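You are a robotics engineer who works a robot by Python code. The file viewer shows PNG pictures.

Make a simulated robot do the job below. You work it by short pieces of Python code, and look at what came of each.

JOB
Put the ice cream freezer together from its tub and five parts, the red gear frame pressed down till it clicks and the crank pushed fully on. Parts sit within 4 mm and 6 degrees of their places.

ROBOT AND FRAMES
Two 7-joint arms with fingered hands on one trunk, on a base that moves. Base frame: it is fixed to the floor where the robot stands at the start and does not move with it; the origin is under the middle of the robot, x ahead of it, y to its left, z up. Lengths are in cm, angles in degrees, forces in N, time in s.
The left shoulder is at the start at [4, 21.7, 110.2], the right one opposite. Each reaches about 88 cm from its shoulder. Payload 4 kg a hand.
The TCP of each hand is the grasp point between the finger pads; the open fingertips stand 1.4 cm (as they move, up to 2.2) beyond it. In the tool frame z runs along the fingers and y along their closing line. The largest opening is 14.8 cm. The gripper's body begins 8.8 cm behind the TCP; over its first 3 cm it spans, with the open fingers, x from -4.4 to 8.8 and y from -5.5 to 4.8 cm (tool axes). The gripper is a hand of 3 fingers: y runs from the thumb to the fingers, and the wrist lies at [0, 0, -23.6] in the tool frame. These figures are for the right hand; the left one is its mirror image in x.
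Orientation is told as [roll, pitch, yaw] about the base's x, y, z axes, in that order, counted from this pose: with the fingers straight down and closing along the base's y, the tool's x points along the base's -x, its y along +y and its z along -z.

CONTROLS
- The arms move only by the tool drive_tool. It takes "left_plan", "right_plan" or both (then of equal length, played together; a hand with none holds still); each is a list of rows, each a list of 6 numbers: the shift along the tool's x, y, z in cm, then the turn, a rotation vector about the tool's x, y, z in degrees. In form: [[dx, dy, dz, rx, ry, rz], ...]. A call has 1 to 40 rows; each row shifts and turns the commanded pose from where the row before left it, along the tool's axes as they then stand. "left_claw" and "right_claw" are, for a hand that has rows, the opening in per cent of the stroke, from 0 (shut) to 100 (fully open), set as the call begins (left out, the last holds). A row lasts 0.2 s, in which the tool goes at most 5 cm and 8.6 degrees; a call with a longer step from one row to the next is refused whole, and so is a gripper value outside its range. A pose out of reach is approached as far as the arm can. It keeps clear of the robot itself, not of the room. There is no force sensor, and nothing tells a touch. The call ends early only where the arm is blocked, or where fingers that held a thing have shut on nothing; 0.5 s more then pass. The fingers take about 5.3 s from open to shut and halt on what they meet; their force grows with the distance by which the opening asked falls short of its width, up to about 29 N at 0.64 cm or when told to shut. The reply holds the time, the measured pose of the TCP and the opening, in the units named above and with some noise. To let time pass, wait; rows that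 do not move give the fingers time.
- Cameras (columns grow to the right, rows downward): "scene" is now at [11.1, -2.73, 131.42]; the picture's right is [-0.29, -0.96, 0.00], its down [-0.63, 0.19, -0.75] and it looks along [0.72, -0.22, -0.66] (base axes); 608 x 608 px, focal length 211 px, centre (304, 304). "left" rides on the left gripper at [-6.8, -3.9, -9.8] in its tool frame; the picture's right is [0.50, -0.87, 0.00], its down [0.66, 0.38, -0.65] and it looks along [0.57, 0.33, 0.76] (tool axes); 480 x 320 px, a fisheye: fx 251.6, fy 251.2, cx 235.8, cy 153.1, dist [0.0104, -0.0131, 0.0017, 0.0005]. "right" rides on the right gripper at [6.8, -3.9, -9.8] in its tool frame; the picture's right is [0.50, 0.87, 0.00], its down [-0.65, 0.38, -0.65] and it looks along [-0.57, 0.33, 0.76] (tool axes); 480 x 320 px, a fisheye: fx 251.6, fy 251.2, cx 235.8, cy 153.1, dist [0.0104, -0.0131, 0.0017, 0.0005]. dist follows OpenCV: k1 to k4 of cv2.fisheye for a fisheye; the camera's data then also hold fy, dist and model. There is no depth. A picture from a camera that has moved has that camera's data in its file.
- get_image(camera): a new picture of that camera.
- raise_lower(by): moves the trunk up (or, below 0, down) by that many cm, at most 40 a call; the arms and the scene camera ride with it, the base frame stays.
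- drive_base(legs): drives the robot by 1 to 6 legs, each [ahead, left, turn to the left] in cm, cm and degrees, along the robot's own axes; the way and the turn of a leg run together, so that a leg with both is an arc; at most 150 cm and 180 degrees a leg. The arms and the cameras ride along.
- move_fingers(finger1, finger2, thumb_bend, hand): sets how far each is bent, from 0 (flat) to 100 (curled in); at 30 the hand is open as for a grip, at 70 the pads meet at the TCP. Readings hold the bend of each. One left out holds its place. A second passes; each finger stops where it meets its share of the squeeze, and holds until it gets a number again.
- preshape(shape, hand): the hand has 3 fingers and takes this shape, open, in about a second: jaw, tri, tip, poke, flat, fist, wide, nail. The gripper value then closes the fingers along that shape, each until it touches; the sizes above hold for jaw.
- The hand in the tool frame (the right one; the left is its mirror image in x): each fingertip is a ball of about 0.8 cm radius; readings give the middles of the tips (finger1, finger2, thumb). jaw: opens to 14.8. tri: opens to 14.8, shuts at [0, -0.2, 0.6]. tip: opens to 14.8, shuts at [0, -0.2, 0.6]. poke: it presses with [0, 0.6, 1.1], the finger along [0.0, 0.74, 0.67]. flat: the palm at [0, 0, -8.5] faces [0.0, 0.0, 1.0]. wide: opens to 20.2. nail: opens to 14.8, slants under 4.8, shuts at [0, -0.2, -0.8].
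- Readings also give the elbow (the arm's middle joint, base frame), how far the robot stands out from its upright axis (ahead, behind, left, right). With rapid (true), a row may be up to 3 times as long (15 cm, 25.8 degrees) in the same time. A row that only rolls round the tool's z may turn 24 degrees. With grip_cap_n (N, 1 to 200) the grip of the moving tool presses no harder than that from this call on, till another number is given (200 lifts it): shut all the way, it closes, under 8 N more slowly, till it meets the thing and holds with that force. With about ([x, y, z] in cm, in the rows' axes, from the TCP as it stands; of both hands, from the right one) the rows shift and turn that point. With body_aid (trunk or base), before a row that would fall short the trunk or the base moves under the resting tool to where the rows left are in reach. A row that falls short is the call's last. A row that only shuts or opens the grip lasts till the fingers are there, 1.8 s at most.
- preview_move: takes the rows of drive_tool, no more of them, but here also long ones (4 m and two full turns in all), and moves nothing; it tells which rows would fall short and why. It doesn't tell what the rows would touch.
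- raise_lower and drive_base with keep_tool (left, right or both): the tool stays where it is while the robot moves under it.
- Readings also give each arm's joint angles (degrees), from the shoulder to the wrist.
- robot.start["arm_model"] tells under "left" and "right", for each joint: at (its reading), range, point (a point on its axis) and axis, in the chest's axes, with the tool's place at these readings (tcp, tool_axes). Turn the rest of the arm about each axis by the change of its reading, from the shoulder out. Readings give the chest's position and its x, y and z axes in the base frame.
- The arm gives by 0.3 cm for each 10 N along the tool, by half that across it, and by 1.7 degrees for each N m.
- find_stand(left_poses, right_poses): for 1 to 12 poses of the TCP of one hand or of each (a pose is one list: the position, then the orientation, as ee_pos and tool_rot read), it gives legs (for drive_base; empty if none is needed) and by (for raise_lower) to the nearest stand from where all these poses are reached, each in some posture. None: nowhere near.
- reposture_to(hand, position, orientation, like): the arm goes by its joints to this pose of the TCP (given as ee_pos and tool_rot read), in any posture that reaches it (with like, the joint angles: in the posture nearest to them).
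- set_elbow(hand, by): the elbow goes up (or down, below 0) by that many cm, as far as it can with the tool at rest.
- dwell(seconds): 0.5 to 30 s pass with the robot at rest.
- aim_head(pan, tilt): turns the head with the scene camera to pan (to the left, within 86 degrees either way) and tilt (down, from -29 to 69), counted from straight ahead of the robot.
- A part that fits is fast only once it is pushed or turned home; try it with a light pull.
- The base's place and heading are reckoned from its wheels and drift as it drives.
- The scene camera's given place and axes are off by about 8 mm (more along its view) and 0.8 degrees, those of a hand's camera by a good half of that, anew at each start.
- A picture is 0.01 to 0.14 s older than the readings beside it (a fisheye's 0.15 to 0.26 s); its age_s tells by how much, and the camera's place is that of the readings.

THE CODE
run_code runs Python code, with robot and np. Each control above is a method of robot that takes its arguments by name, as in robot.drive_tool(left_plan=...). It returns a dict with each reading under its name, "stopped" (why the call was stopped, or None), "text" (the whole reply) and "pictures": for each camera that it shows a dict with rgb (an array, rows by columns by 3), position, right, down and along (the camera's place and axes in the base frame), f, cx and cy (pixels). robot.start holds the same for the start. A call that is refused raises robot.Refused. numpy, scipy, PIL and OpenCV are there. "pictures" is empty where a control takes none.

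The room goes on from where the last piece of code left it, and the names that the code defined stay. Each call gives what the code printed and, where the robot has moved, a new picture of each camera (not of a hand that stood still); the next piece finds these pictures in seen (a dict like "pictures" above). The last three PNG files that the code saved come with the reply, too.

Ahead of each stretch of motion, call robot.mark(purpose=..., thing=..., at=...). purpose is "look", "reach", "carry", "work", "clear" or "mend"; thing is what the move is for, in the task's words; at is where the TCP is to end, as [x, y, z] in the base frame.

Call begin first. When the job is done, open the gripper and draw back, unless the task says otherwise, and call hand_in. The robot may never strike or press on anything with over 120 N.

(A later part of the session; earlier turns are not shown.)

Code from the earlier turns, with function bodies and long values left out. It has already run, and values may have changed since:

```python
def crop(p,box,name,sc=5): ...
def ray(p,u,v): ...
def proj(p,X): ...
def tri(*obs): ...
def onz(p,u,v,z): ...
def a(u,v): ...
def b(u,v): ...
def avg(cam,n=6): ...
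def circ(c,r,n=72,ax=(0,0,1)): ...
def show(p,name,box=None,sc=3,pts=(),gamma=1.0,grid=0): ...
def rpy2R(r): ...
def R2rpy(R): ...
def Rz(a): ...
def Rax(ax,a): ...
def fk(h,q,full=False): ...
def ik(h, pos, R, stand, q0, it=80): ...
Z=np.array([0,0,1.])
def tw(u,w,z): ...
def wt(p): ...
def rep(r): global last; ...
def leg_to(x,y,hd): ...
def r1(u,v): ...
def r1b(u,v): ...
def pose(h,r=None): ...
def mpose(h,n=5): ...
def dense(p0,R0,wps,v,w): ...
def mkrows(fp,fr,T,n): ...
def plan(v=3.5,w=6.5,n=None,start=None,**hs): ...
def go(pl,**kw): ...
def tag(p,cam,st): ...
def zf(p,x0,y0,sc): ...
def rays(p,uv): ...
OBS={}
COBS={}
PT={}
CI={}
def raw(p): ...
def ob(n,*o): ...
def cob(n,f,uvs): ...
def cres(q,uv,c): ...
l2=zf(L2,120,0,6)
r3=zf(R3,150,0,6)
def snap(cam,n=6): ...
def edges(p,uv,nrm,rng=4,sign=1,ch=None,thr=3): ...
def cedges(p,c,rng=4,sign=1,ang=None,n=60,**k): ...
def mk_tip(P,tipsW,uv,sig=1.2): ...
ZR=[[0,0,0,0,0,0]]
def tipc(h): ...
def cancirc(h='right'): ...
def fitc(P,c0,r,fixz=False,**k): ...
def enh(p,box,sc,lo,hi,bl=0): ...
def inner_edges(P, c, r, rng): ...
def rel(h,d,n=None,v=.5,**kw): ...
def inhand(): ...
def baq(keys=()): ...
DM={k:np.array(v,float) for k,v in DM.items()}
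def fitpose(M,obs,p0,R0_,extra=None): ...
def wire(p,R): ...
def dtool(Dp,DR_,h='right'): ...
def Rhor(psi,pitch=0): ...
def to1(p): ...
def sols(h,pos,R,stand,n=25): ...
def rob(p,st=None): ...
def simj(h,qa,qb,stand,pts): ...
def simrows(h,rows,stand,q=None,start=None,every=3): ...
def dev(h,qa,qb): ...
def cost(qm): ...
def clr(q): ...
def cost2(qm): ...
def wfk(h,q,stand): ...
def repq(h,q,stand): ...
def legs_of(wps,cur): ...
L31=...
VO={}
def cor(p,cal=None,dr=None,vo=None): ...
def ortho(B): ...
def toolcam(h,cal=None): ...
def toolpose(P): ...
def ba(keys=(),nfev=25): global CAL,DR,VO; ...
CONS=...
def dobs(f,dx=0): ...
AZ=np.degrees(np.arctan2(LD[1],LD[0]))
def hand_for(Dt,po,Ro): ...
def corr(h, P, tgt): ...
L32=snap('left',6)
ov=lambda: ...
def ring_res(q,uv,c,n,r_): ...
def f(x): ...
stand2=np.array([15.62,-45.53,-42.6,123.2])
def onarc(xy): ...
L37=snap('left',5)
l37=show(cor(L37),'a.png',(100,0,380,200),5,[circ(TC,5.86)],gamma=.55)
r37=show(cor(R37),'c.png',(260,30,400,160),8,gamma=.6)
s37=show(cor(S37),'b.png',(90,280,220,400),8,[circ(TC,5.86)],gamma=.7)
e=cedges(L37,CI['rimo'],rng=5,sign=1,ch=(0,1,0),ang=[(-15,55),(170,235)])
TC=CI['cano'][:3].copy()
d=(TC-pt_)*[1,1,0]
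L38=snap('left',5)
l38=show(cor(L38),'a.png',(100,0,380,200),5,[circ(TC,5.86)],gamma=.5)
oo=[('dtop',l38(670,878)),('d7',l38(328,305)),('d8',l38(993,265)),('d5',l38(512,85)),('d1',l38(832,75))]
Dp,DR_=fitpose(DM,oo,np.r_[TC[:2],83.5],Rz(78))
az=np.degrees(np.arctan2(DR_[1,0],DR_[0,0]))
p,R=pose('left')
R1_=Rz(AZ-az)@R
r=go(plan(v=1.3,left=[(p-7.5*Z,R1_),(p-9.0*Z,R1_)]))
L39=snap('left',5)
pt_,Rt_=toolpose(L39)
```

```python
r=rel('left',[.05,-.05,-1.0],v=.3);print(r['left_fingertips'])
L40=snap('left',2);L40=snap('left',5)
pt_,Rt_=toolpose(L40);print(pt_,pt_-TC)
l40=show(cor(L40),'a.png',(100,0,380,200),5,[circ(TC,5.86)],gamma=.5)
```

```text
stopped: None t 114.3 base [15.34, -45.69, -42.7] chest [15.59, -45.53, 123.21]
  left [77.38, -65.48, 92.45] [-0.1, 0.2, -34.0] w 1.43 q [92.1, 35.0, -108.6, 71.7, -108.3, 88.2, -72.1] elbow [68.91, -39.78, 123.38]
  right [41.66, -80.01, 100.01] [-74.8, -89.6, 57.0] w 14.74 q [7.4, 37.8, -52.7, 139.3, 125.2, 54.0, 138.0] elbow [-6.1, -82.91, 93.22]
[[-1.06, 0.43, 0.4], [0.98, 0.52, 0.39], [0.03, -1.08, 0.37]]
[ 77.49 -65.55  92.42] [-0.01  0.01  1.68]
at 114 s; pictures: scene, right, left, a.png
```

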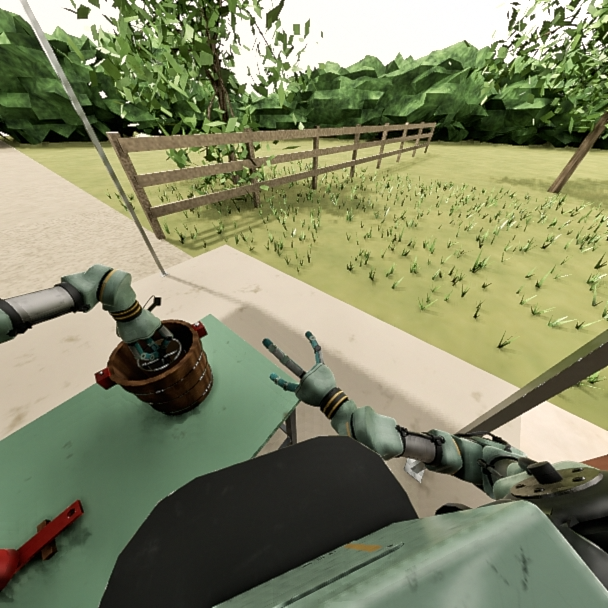

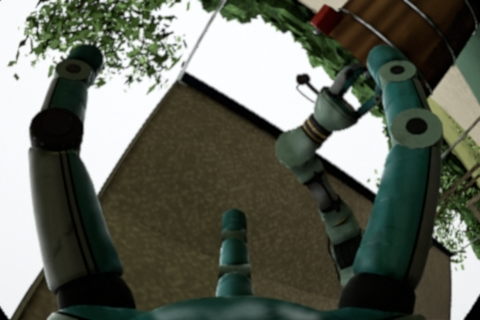

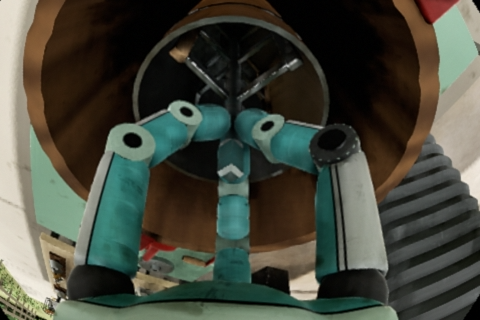

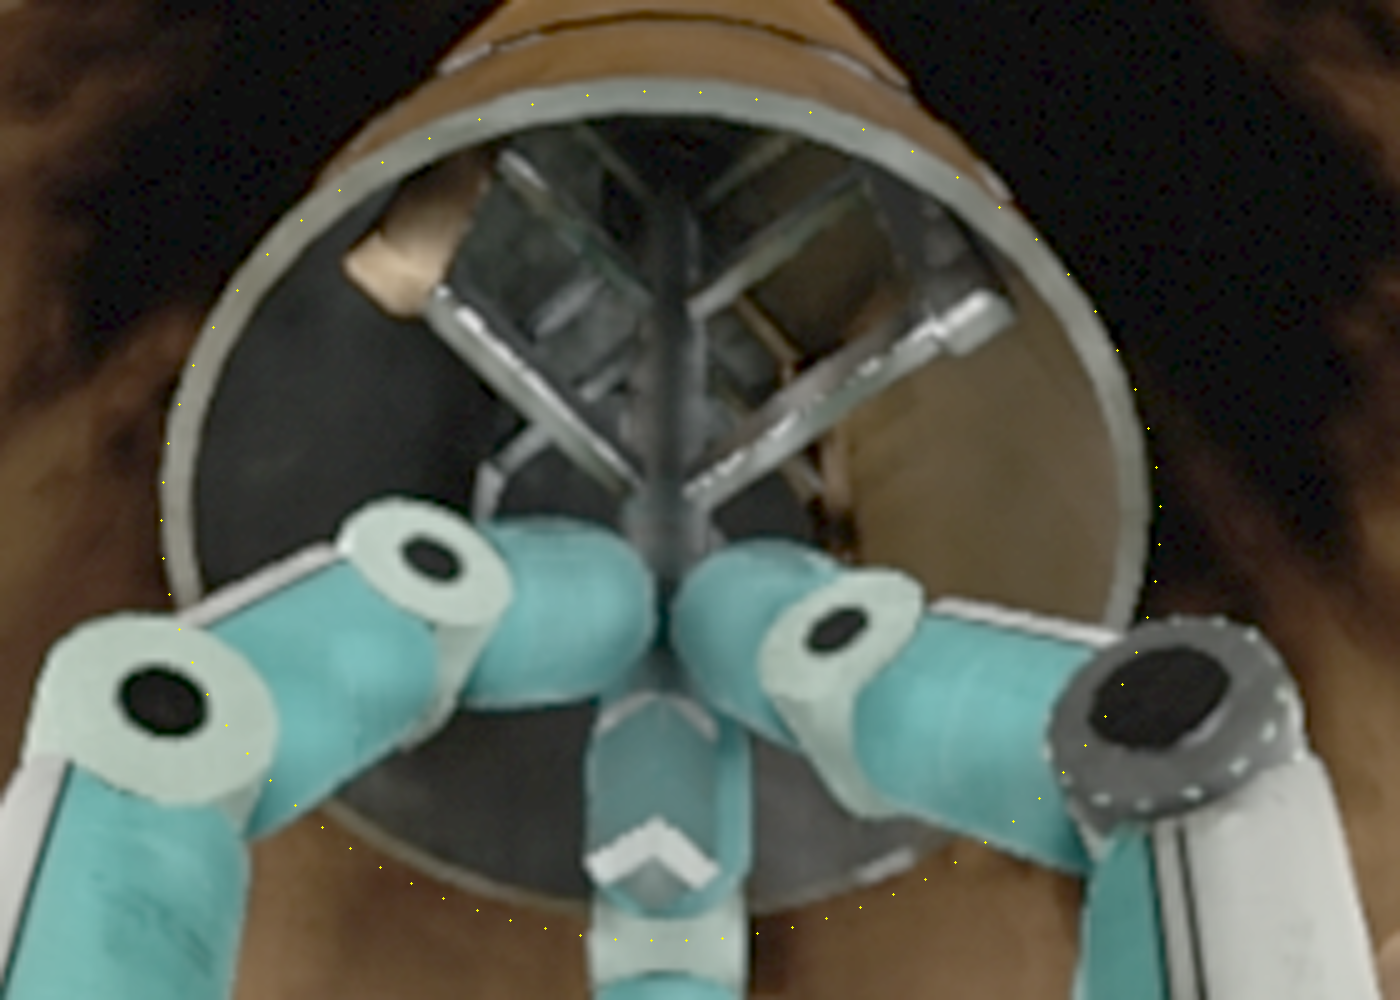

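```python
oo=[('dtop',l40(655,880)),('d7',l40(350,250)),('d8',l40(1006,302))]
Dp,DR_=fitpose(DM,oo,np.r_[TC[:2],73.5],Rz(70),extra=lambda p,R:R[:2,2]*100);az=np.degrees(np.arctan2(DR_[1,0],DR_[0,0]));print(Dp,az)
p,R=pose('left');R1_=Rz(AZ-az)@R
r=go(plan(n=2,left=[(p+.25*Z,R1_)]))
robot.mark(purpose='clear',thing='dasher',at=(p+9*Z).tolist())
r=go(dict(left_plan=ZR),left_claw=40)
p,R=pose('left')
r=go(plan(v=2.5,left=[(p+9*Z,R)]))
L41=snap('left',2);L41=snap('left',8);S41=snap('scene',5)
Dp=np.r_[TC[:2],73.55];DR_=Rz(AZ)
l41=show(cor(L41),'a.png',(100,0,380,200),5,[circ(TC,5.86),wire(Dp,DR_)],gamma=.45)
s41=show(cor(S41),'b.png',(90,300,220,400),8,[circ(TC,5.86),[Dp+21.25*Z]],gamma=.6)
```

```text
res [ 0.1 -0.1 -0.2 -0.   0.   0.1  0.1  0.1]
[ 77.46 -65.64  73.8 ] 66.6842475687046
stopped: None t 115.3 base [15.34, -45.69, -42.7] chest [15.62, -45.54, 123.21]
  left [77.29, -65.54, 92.43] [0.0, 0.4, -26.1] w 1.42 q [91.8, 35.0, -108.0, 71.8, -108.9, 88.7, -64.0] elbow [68.62, -39.93, 123.31]
  right [41.69, -80.02, 100.0] [-73.3, -89.5, 55.6] w 14.74 q [7.4, 37.8, -52.7, 139.3, 125.2, 54.0, 138.0] elbow [-6.1, -82.91, 93.22]
stopped: None t 116.7 base [15.34, -45.69, -42.7] chest [15.62, -45.54, 123.21]
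  left [77.29, -65.55, 92.43] [-0.1, 0.4, -26.1] w 5.92 q [91.8, 35.0, -108.0, 71.8, -108.9, 88.7, -64.1] elbow [68.62, -39.93, 123.31]
  right [41.69, -80.02, 99.99] [-72.2, -89.6, 54.5] w 14.74 q [7.4, 37.8, -52.7, 139.3, 125.2, 54.0, 138.0] elbow [-6.1, -82.91, 93.22]
stopped: None t 118.0 base [15.34, -45.69, -42.7] chest [15.61, -45.54, 123.21]
  left [77.28, -65.63, 101.46] [-0.1, 0.4, -26.1] w 5.94 q [101.8, 35.5, -108.8, 73.2, -106.9, 98.0, -68.3] elbow [68.6, -39.11, 128.42]
  right [41.68, -80.02, 99.99] [-73.4, -89.6, 55.7] w 14.74 q [7.4, 37.8, -52.7, 139.3, 125.2, 54.0, 138.0] elbow [-6.1, -82.91, 93.22]
at 118 s; pictures: scene, left, a.png, b.png
```

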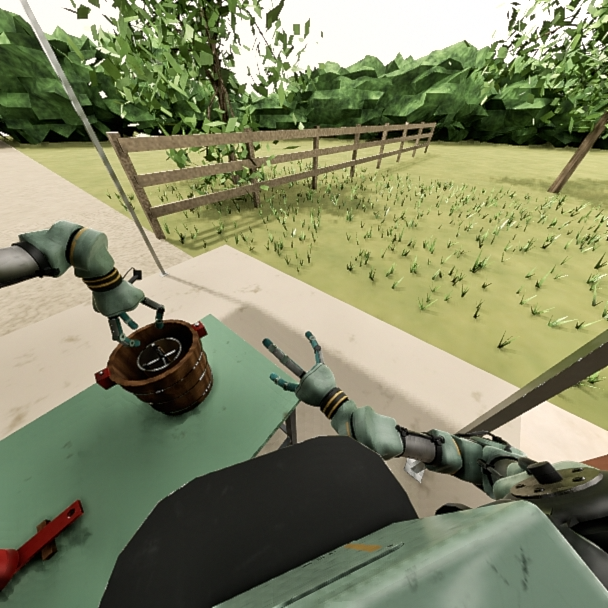

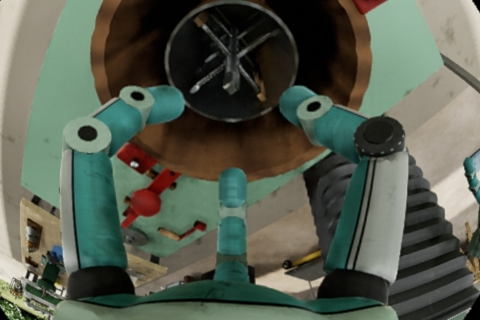

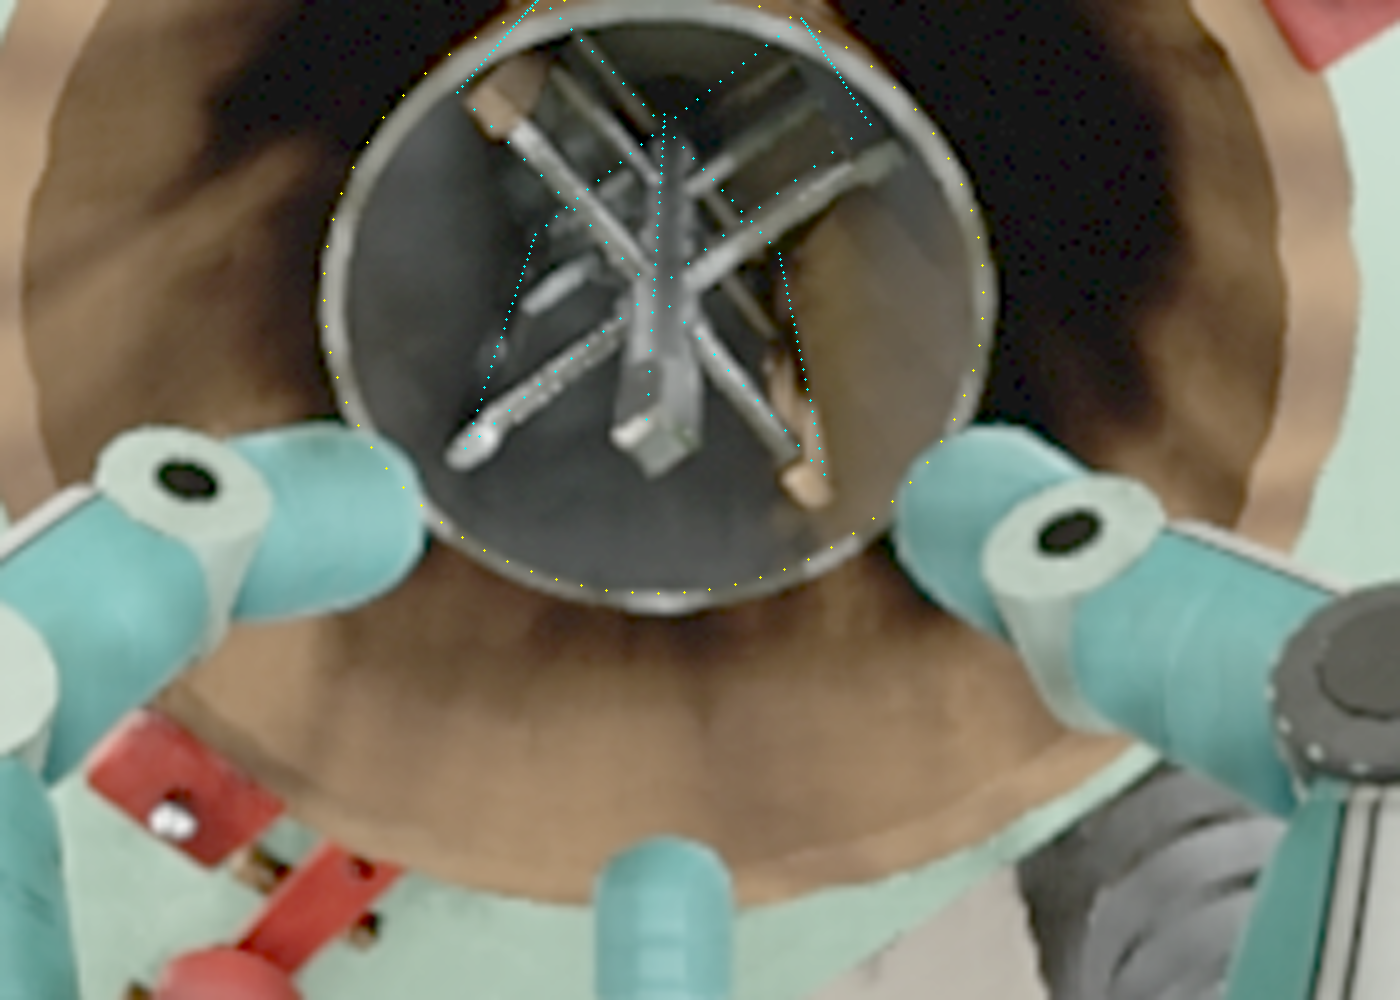

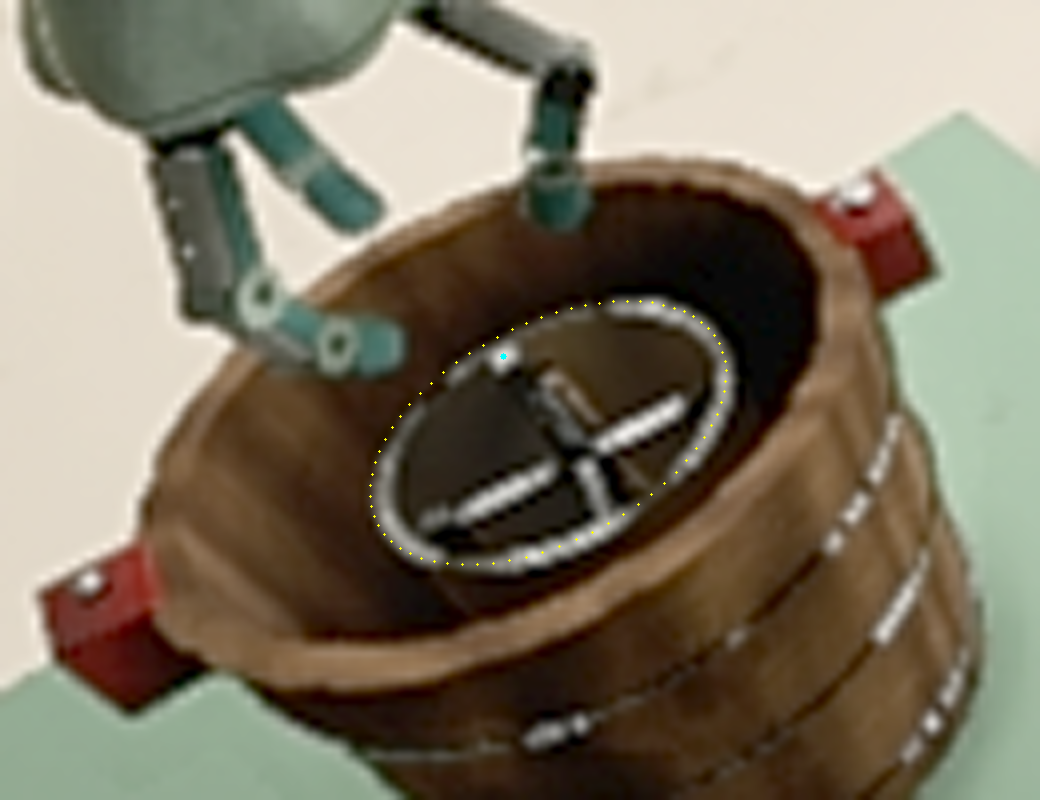

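```python
ob('pinL',l41(172,825));ob('lugL2',l41(84,778));ob('lugL1',l41(212,868))
cob('cano',l41,[(430,90),(360,180),(322,300),(345,425),(520,582),(660,613),(820,578),(975,420),(998,300),(965,175),(880,65),(770,12),(560,12)])
cob('rimo',l41,[(1290,75),(1350,190),(1360,300),(1340,450),(1300,555),(1130,765),(1000,845),(850,893),(760,905),(560,903),(440,878)])
ob('stop',l41(655,447),s41(504,355))
LG=np.r_[PT['lid'][:2],72.3];print(PT['lid'])
robot.mark(purpose='reach',thing='lid',at=LG.tolist())
RLid=rpy2R([0,0,62])
pl=plan(v=3.8,left=[([76,-45,101],rpy2R([0,0,-5])),([72,-5,90],rpy2R([0,0,45])),(LG+7*Z,RLid)]);pv=robot.preview_move(**pl);print(pv['text'])
q=simrows('left',pl['left_plan'],stand2,every=6);print(ik('left',LG,RLid,stand2,q)[:2])
if pv['text'].startswith('every'):
    r=go(pl,left_claw=45,grip_cap_n=200)
    L42=snap('left',2);L42=snap('left',8)
    l42=show(cor(L42),'a.png',(100,0,380,200),5,[[PT['lid']]],gamma=.7)
```

```text
[70.62  9.41 72.46]
every row is in reach
left fingertips at the last pose, as now bent (base frame): [[70.8, 13.1, 78.3], [67.7, 7.5, 78.3], [74.1, 7.7, 78.5]]
5 [ 76. -46. 101.] [ 108.   66. -112.  103. -115.  100.  -49.] 0.0 [ 67. -20. 128.]
11 [ 74. -24.  97.] [ 114.  101. -114.  111. -131.  111.  -51.] 0.0 [ 55.  -3. 120.]
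17 [72. -3. 89.] [ 114.  121. -115.   92. -135.  104.  -59.] 0.0 [ 44.   2. 115.]
22 [71.  9. 79.] [ 129.  123. -129.   57. -131.   90.  -69.] 0.0 [ 45.   0. 111.]
(array([ 144.68,  123.29, -142.14,   42.14, -130.52,   81.78,  -73.7 ]), np.float64(0.00417691614467687))
stopped: None t 123.8 base [15.34, -45.69, -42.7] chest [15.4, -45.37, 123.15]
  left [70.68, 9.53, 79.06] [-0.2, 0.1, 61.6] w 6.75 q [127.9, 121.6, -130.8, 55.6, -127.4, 87.5, -68.7] elbow [45.63, -0.2, 111.1]
  right [41.68, -80.07, 99.96] [-74.3, -89.5, 56.6] w 14.74 q [7.5, 37.8, -52.7, 139.1, 125.3, 54.0, 138.1] elbow [-5.84, -83.54, 93.24]
at 124 s; pictures: scene, left, a.png
```

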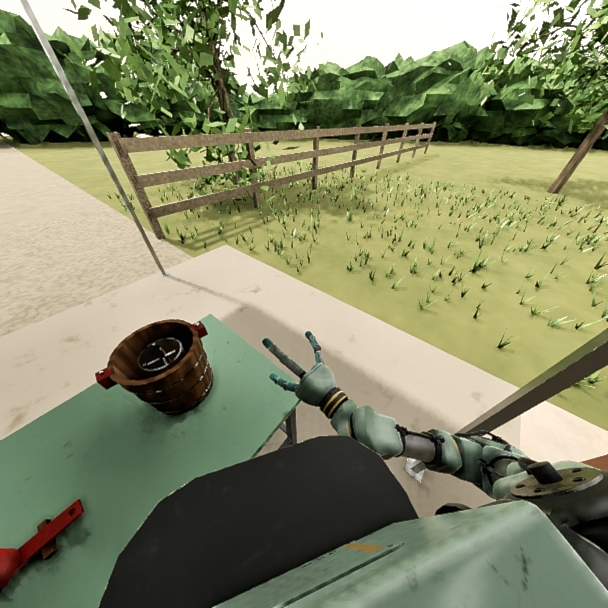

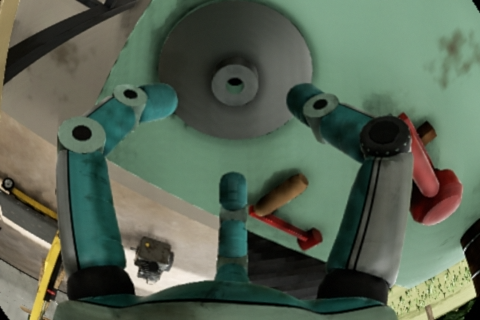

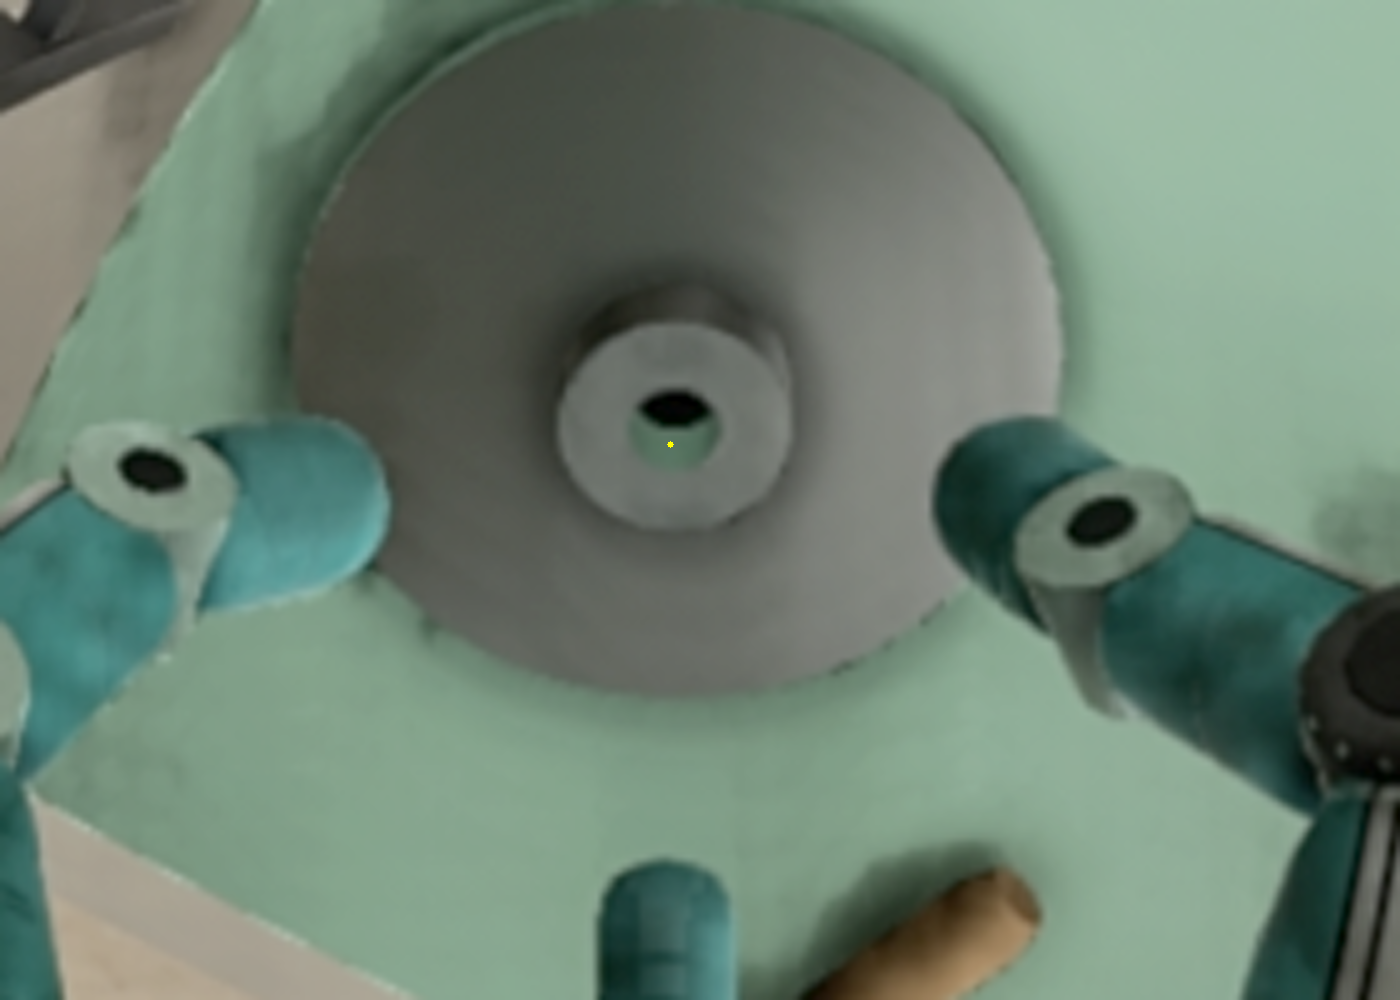

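```python
import inspect
ob('lid',l42(675,432));ob('stain',(L42,467,65))
CI['knob']=np.r_[PT['lid'],1.7];CI['lido']=np.r_[PT['lid'][:2],71,6.1]
cob('knob',l42,[(557,420),(585,355),(680,320),(760,355),(793,425),(760,498),(675,533),(590,500)])
cob('lido',l42,[(296,340),(330,215),(440,80),(560,22),(680,6),(800,20),(940,100),(1030,225),(1063,340),(930,620),(800,682),(680,697),(550,680),(440,628)])
cob('lido',l2,[(141,150),(185,250),(290,300),(390,262),(441,150),(410,60),(190,45)])
cob('lido',r3,[(874,600),(905,678),(985,713),(1085,668),(1124,582),(1090,510),(1010,481),(915,520)])
CONS+=[(('lid','knob','lido'),lambda a,b,c:np.r_[(a-b[:3])/.02,(b-c)[:2]/.02]),(('stop','cano'),lambda a,b:np.r_[(a-b[:3])[:2]/.3,(a[2]-b[2]-4.15)/.3])]
# per-view pose noise is larger than first assumed
ba.__code__=ba.__code__.replace(co_consts=tuple(c.replace(co_consts=tuple((.13,.13,.13,.1,.1,.1) if k==(.08,)*6 else k for k in c.co_consts)) if inspect.iscode(c) else c for c in ba.__code__.co_consts))
ba('lid knob lido stain stop cano rimo pinL pinR'.split());print(VO[id(L42)],VO[id(L41)],toolpose(L42)[0])
q=cor(L42);o,d=ray(q,*l42(680,283)[1:]);t=np.linspace(10,25,3000);X=o+t[:,None]*d;print('knob foot',X[np.argmax(np.hypot(*(X-CI['knob'][:3])[:,:2].T)<CI['knob'][3])])
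print('hole r',np.linalg.norm(onz(q,*l42(628,430)[1:],CI['knob'][2])-onz(q,*l42(723,430)[1:],CI['knob'][2]))/2)
l42b=show(q,'a.png',(235,100,480,260),6,gamma=.7)
```

```text
lid [70.9   9.62 71.89] +- [0.15 0.11 0.14] [0.3 1.6 0.6 0.7 1.  0.2]
knob [70.9   9.63 71.88  1.76] +- [0.15 0.11 0.14 0.02] [0.25]
lido [70.89  9.61 70.51  6.15] +- [0.15 0.11 0.15 0.04] [0.44, 0.32, 0.34]
stain [86.18 -6.72 71.26] +- [0.14 0.11 0.13] [0.9 1.3 1.  2.5 3.1 0.5 1.8]
stop [ 77.52 -65.65  94.97] +- [0.09 0.11 0.21] [0.  0.1]
cano [ 77.56 -65.65  90.86   5.81] +- [0.08 0.07 0.1  0.02] [0.67, 0.17, 0.42, 0.59, 0.47, 0.77]
rimo [ 77.57 -65.56  93.58  11.33] +- [0.08 0.07 0.1  0.04] [0.41, 0.34, 0.62, 0.37, 0.77, 1.58, 2.1]
pinL [ 80.91 -53.76  94.52] +- [0.08 0.09 0.09] [0.7 0.8 0.3 1.1 0.3 0.3 0.6 1.1]
pinR [ 74.26 -77.45  94.52] +- [0.09 0.07 0.09] [0.9 0.7 0.6 0.2 0.9 0.2 0.4]
scene [ 0.03  0.34  0.4   0.06  0.56 -0.48] +- [0.33 0.35 0.21 0.25 0.21 0.16]
left [ 0.39  0.05 -0.49 -0.55 -0.48 -0.45] +- [0.06 0.05 0.06 0.13 0.14 0.13]
right [-0.02  0.35  0.16 -0.37  0.54 -0.18] +- [0.04 0.04 0.05 0.08 0.09 0.09]
7 {0: array([ 0.13, -0.18,  0.39]), 1: array([0.16, 0.09, 0.23]), 2: array([ 0.12,  0.01, -0.27]), 3: array([0., 0., 0.])}
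[-0.07 -0.36  0.12  0.03 -0.02 -0.16] [-0.1  -0.46  0.41  0.09 -0.01 -0.13] [70.98  9.81 78.62]
knob foot [72.42 10.5  70.19]
hole r 0.7032795133954078
at 124 s; pictures: a.png
```

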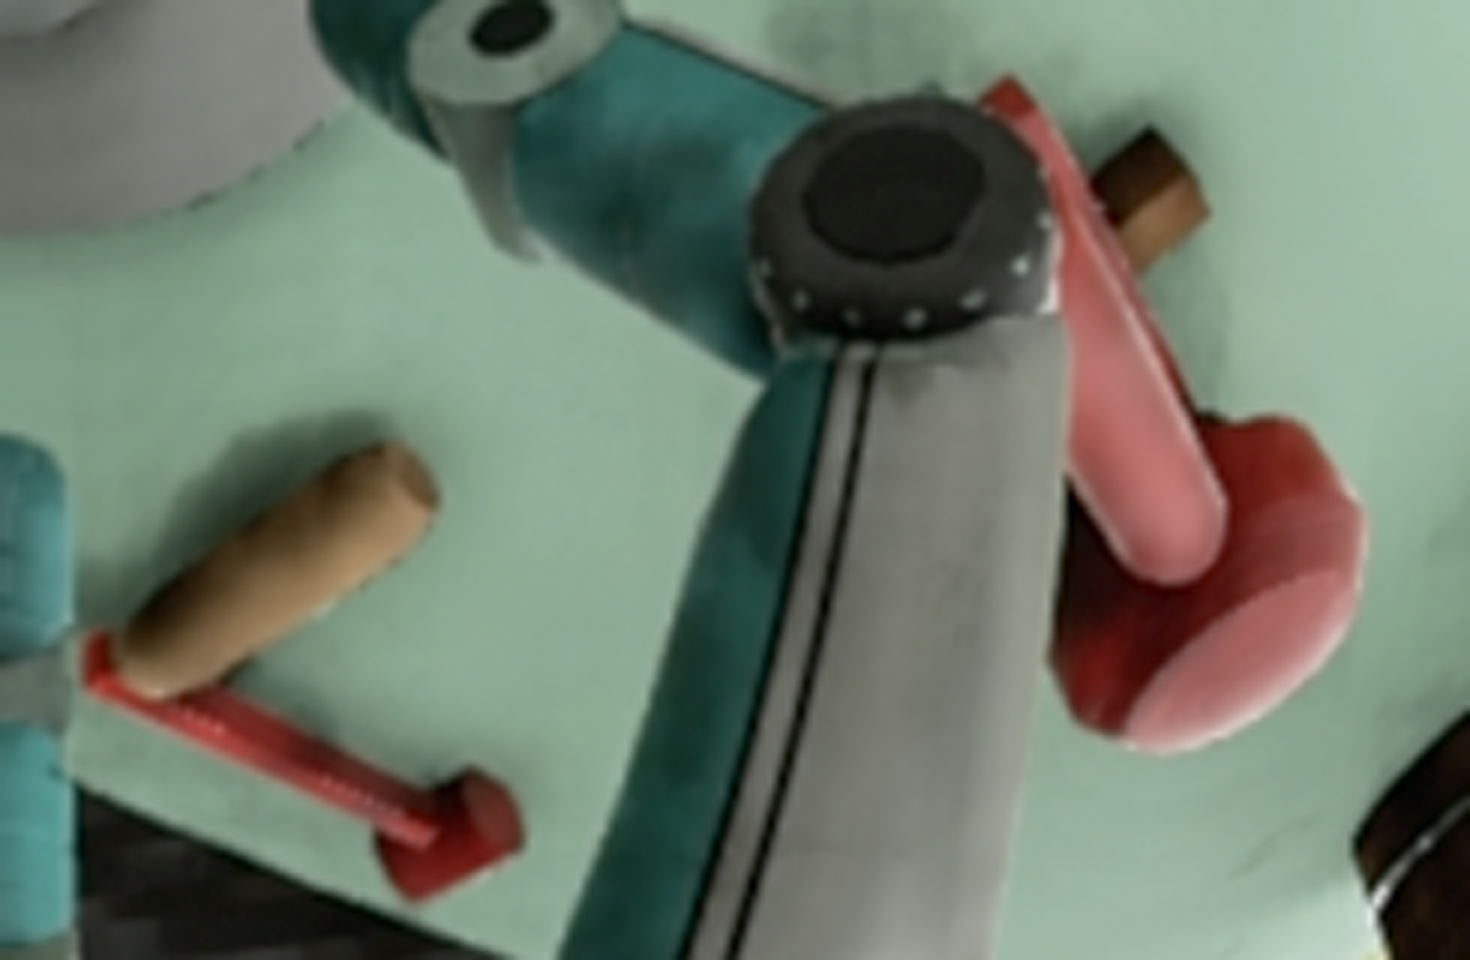

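```python
OBS['stain'].pop()
ba('lid knob lido stain stop cano rimo pinL pinR'.split());print(VO[id(L42)],VO[id(L41)],toolpose(L42)[0])
for P,uv in COBS['rimo'][-3:]: print(cres(cor(P),uv,CI['rimo']).round(1))
q=cor(L41)
show(q,'a.png',(70,0,400,200),4,[circ(CI['rimo'][:3],CI['rimo'][3],150),circ(CI['rim'][:3],CI['rim'][3],150),circ(CI['cano'][:3],CI['cano'][3]),[PT[k] for k in ('pinL','lugL1','lugL2')]],gamma=.7)
```

```text
lid [70.81  9.43 72.35] +- [0.14 0.11 0.14] [0.4 0.9 0.3 0.2 0.7 0.2]
knob [70.81  9.43 72.35  1.75] +- [0.14 0.11 0.14 0.02] [0.24]
lido [70.81  9.41 71.01  6.11] +- [0.13 0.11 0.15 0.04] [0.44, 0.3, 0.3]
stain [86.27 -6.26 70.36] +- [0.13 0.12 0.16] [0.8 0.2 0.3 1.4 0.4 0.6]
stop [ 77.5  -65.6   94.91] +- [0.09 0.11 0.21] [0.  0.1]
cano [ 77.53 -65.6   90.79   5.83] +- [0.08 0.07 0.1  0.02] [0.66, 0.19, 0.42, 0.59, 0.47, 0.77]
rimo [ 77.54 -65.51  93.51  11.36] +- [0.08 0.07 0.1  0.04] [0.4, 0.34, 0.61, 0.36, 0.77, 1.58, 2.12]
pinL [ 80.92 -53.69  94.45] +- [0.08 0.09 0.09] [0.5 0.8 0.3 1.1 0.4 0.3 0.6 1. ]
pinR [ 74.2  -77.41  94.47] +- [0.09 0.08 0.09] [1.  0.7 0.7 0.1 0.8 0.2 0.4]
scene [ 0.1   0.29  0.52 -0.03  0.46 -0.52] +- [0.33 0.35 0.21 0.25 0.21 0.16]
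left [ 0.39  0.07 -0.5  -0.58 -0.5  -0.24] +- [0.06 0.05 0.06 0.13 0.15 0.14]
right [-0.03  0.34  0.19 -0.36  0.56 -0.16] +- [0.04 0.04 0.05 0.08 0.09 0.09]
2 {0: array([ 0.06, -0.07,  0.37]), 1: array([0.1 , 0.15, 0.23]), 2: array([ 0.09,  0.11, -0.25]), 3: array([0., 0., 0.])}
[ 0.03  0.02  0.    0.01 -0.   -0.01] [-0.11 -0.47  0.46  0.1  -0.01 -0.15] [70.85  9.61 78.96]
[ 0.7  0.7 -0.7  0.7 -0.4  0.5 -1.7 -1.8 -0.   0.5  0.6  0.7 -0.4  0.5  0.4  0.1  0.2]
[ 0.1 -0.  -0.7  0.3  0.2  0.2 -0.3  0.4  0.1 -0.1 -6.3 -3.1  0.2 -0.5  0.5  0.3 -0.4  0.1  0.2  0.3 -1. ]
[-6.3 -0.8 -0.2  0.7  1.1  1.9  1.8  0.7 -0.2 -0.4 -0.2]
at 124 s; pictures: a.png
```

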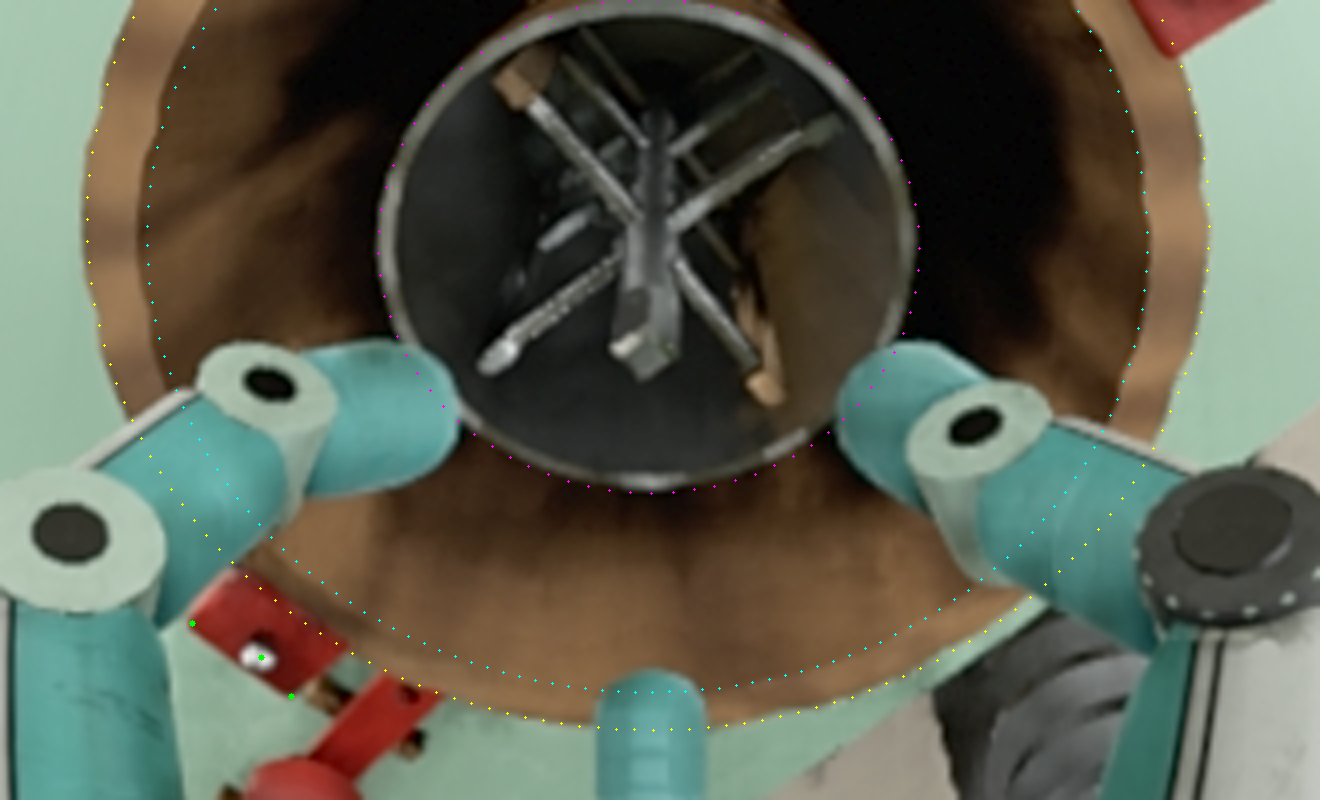

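```python
for n in OBS: OBS[n]=[o for o in OBS[n] if o[0] is not L41]
for n in COBS: COBS[n]=[(P,uv[abs(cres(cor(P),uv,CI[n]))<1.5]) for P,uv in COBS[n] if P is not L41]
ba('lid knob lido cano rimo'.split())
def gos(pl,z=1,**kw): return go({k:v+ZR*z for k,v in pl.items()},**kw)
LG=np.r_[CI['knob'][:2],CI['lido'][2]+1.42]
w2=corr('left',L42,(LG,RLid))
r=gos(plan(v=1.6,left=[(w2[0]+2*Z,w2[1]),w2]),left_claw=32);print(r['left_fingertips'])
L43=snap('left',5);print(toolpose(L43)[0],LG)
lov=lambda:[circ(CI['knob'][:3],CI['knob'][3],40),circ(CI['lido'][:3],CI['lido'][3])]
l43=show(cor(L43),'a.png',(100,0,380,220),4,lov(),gamma=.7)
```

```text
lid [70.79  9.44 72.35] +- [0.14 0.11 0.14] [0.4 0.9 0.3 0.3 0.7 0.2]
knob [70.79  9.44 72.35  1.75] +- [0.14 0.11 0.14 0.02] [0.23]
lido [70.79  9.42 71.01  6.11] +- [0.14 0.11 0.15 0.04] [0.45, 0.3, 0.31]
cano [ 77.55 -65.57  90.73   5.84] +- [0.08 0.07 0.1  0.02] [0.62, 0.21, 0.43, 0.64, 0.39]
rimo [ 77.57 -65.51  93.43  11.39] +- [0.08 0.07 0.1  0.04] [0.39, 0.34, 0.37, 0.34, 0.47, 0.42]
scene [ 0.09  0.3   0.54 -0.04  0.46 -0.52] +- [0.33 0.35 0.21 0.25 0.21 0.16]
left [ 0.38  0.08 -0.52 -0.58 -0.51 -0.18] +- [0.06 0.05 0.06 0.13 0.16 0.14]
right [-0.03  0.33  0.2  -0.37  0.56 -0.17] +- [0.04 0.04 0.05 0.08 0.09 0.09]
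2 {0: array([ 0.03, -0.04,  0.37]), 1: array([0.08, 0.16, 0.25]), 2: array([ 0.06,  0.11, -0.22]), 3: array([0., 0., 0.])}
stopped: None t 125.5 base [15.34, -45.69, -42.7] chest [15.44, -45.45, 123.09]
  left [70.97, 9.25, 72.82] [-0.2, -0.1, 62.1] w 4.58 q [145.7, 123.2, -140.8, 42.0, -132.5, 83.1, -74.3] elbow [48.06, -3.3, 106.59]
  right [41.75, -80.11, 99.99] [-75.4, -89.5, 57.8] w 14.74 q [7.5, 37.8, -52.7, 139.1, 125.3, 53.9, 138.1] elbow [-5.9, -83.21, 93.12]
[[-2.51, 1.49, 0.47], [2.53, 1.5, 0.49], [-0.01, -3.06, 0.58]]
[71.07  9.21 72.83] [70.79  9.44 72.43]
at 126 s; pictures: scene, left, a.png
```

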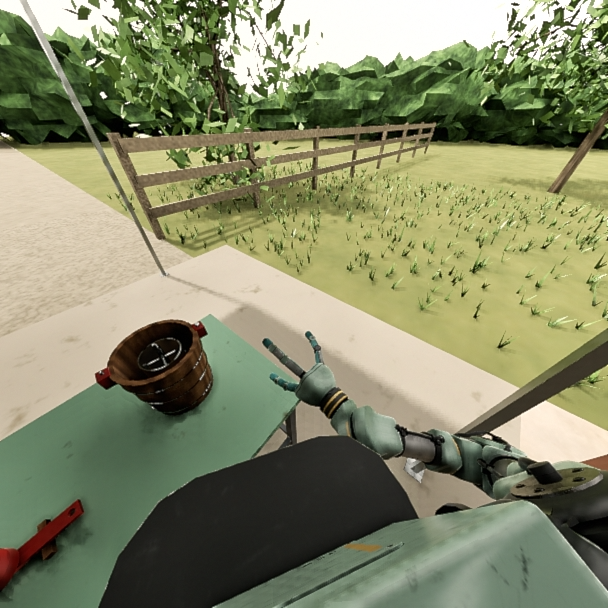

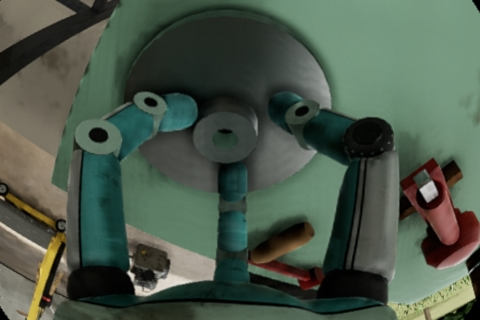

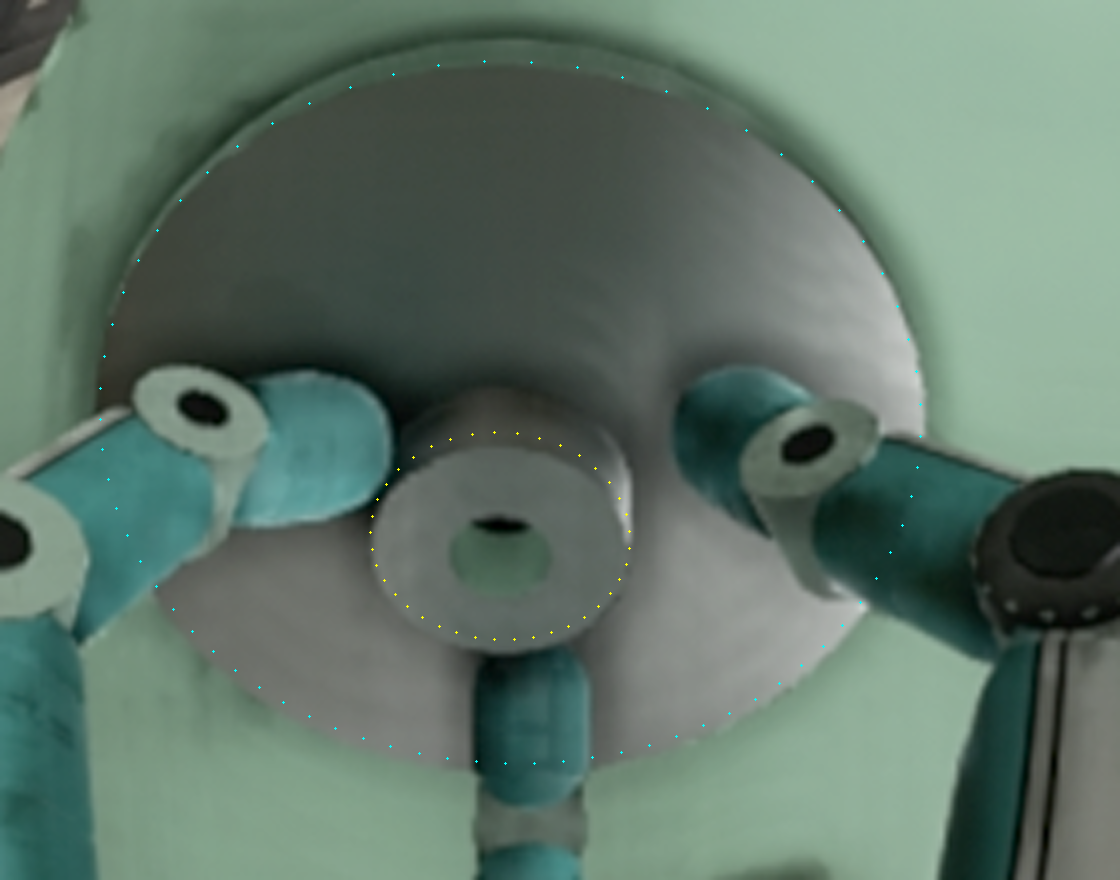

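```python
ob('lid',l43(501,557))
cob('knob',l43,[(371,550),(405,478),(500,446),(598,478),(633,552),(595,622),(500,652),(408,622)])
cob('lido',l43,[(97,385),(150,240),(270,128),(500,65),(720,118),(860,245),(926,410),(835,645),(700,742),(600,768),(440,765),(300,715),(180,625)])
ba('lid knob lido'.split());pt_,Rt_=toolpose(L43);print(VO[id(L43)],Rt_.T@(CI['knob'][:3]-pt_))
d=(CI['knob'][:3]-pt_)*[1,1,0]+.12*Z
r=rel('left',d,n=2,left_claw=19,grip_cap_n=15)
r=go(dict(left_plan=ZR*2));print(r['left_fingertips'],tipc('left'))
robot.mark(purpose='carry',thing='lid',at=[float(TC[0]),float(TC[1]),92.6])
p,R=pose('left');r=gos(plan(v=.6,left=[(p+2*Z,R)]));print(r['left_fingertips'],tipc('left'))
L44=snap('left',5)
l44=show(cor(L44),'a.png',(100,0,380,220),4,gamma=.7)
l43b=show(cor(L43),'b.png',(370,130,480,290),7,gamma=.6)
```

```text
lid [70.79  9.41 72.47] +- [0.11 0.09 0.12] [0.4 0.8 0.2 0.4 0.7 0.1 0.1]
knob [70.79  9.41 72.47  1.74] +- [0.11 0.09 0.12 0.01] [0.29, 0.36]
lido [70.79  9.4  71.08  6.11] +- [0.11 0.09 0.12 0.04] [0.47, 0.3, 0.31, 0.63]
scene [ 0.09  0.29  0.56 -0.04  0.46 -0.51] +- [0.33 0.35 0.21 0.25 0.21 0.16]
left [ 0.39  0.08 -0.51 -0.58 -0.54 -0.2 ] +- [0.06 0.05 0.05 0.13 0.15 0.13]
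right [-0.03  0.33  0.19 -0.37  0.57 -0.16] +- [0.04 0.04 0.05 0.08 0.09 0.09]
1 {0: array([ 0.04, -0.04,  0.37]), 1: array([0.08, 0.15, 0.25]), 2: array([ 0.07,  0.11, -0.22]), 3: array([0., 0., 0.])}
[-0.01 -0.09  0.09  0.   -0.02 -0.01] [-0.03  0.34  0.24]
stopped: None t 126.6 base [15.34, -45.69, -42.7] chest [15.42, -45.32, 123.22]
  left [70.79, 9.45, 72.76] [-0.1, -0.3, 62.0] w 3.43 q [144.7, 123.6, -140.3, 42.9, -132.5, 82.9, -73.9] elbow [47.67, -3.02, 106.41]
  right [41.8, -80.06, 100.0] [-74.7, -89.5, 56.9] w 14.74 q [7.5, 37.8, -52.7, 139.1, 125.3, 54.0, 138.1] elbow [-5.89, -83.06, 93.26]
stopped: None t 127.1 base [15.34, -45.69, -42.7] chest [15.42, -45.34, 123.23]
  left [70.78, 9.45, 72.76] [-0.1, -0.3, 62.0] w 3.43 q [144.7, 123.6, -140.3, 42.9, -132.5, 82.8, -73.9] elbow [47.67, -3.02, 106.41]
  right [41.79, -80.07, 100.01] [-75.1, -89.5, 57.6] w 14.74 q [7.5, 37.8, -52.7, 139.1, 125.3, 54.0, 138.1] elbow [-5.89, -83.06, 93.26]
[[-2.07, 1.08, 0.53], [1.92, 0.96, 0.39], [-0.04, -2.25, 0.47]] [-0.11 -0.01  2.24]
stopped: None t 128.4 base [15.34, -45.69, -42.7] chest [15.46, -45.28, 123.22]
  left [70.62, 9.52, 74.54] [-0.1, 0.0, 62.2] w 3.38 q [139.7, 123.4, -137.5, 47.6, -131.5, 84.7, -71.8] elbow [46.86, -1.97, 107.62]
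  right [41.72, -80.02, 99.88] [-75.2, -89.5, 57.6] w 14.74 q [7.5, 37.8, -52.7, 139.1, 125.3, 54.0, 138.1] elbow [-5.89, -83.06, 93.26]
[[-1.96, 1.12, 0.47], [1.97, 0.84, 0.44], [0.05, -2.27, 0.52]] [-0.07 -0.05  2.22]
at 128 s; pictures: scene, left, a.png, b.png
```

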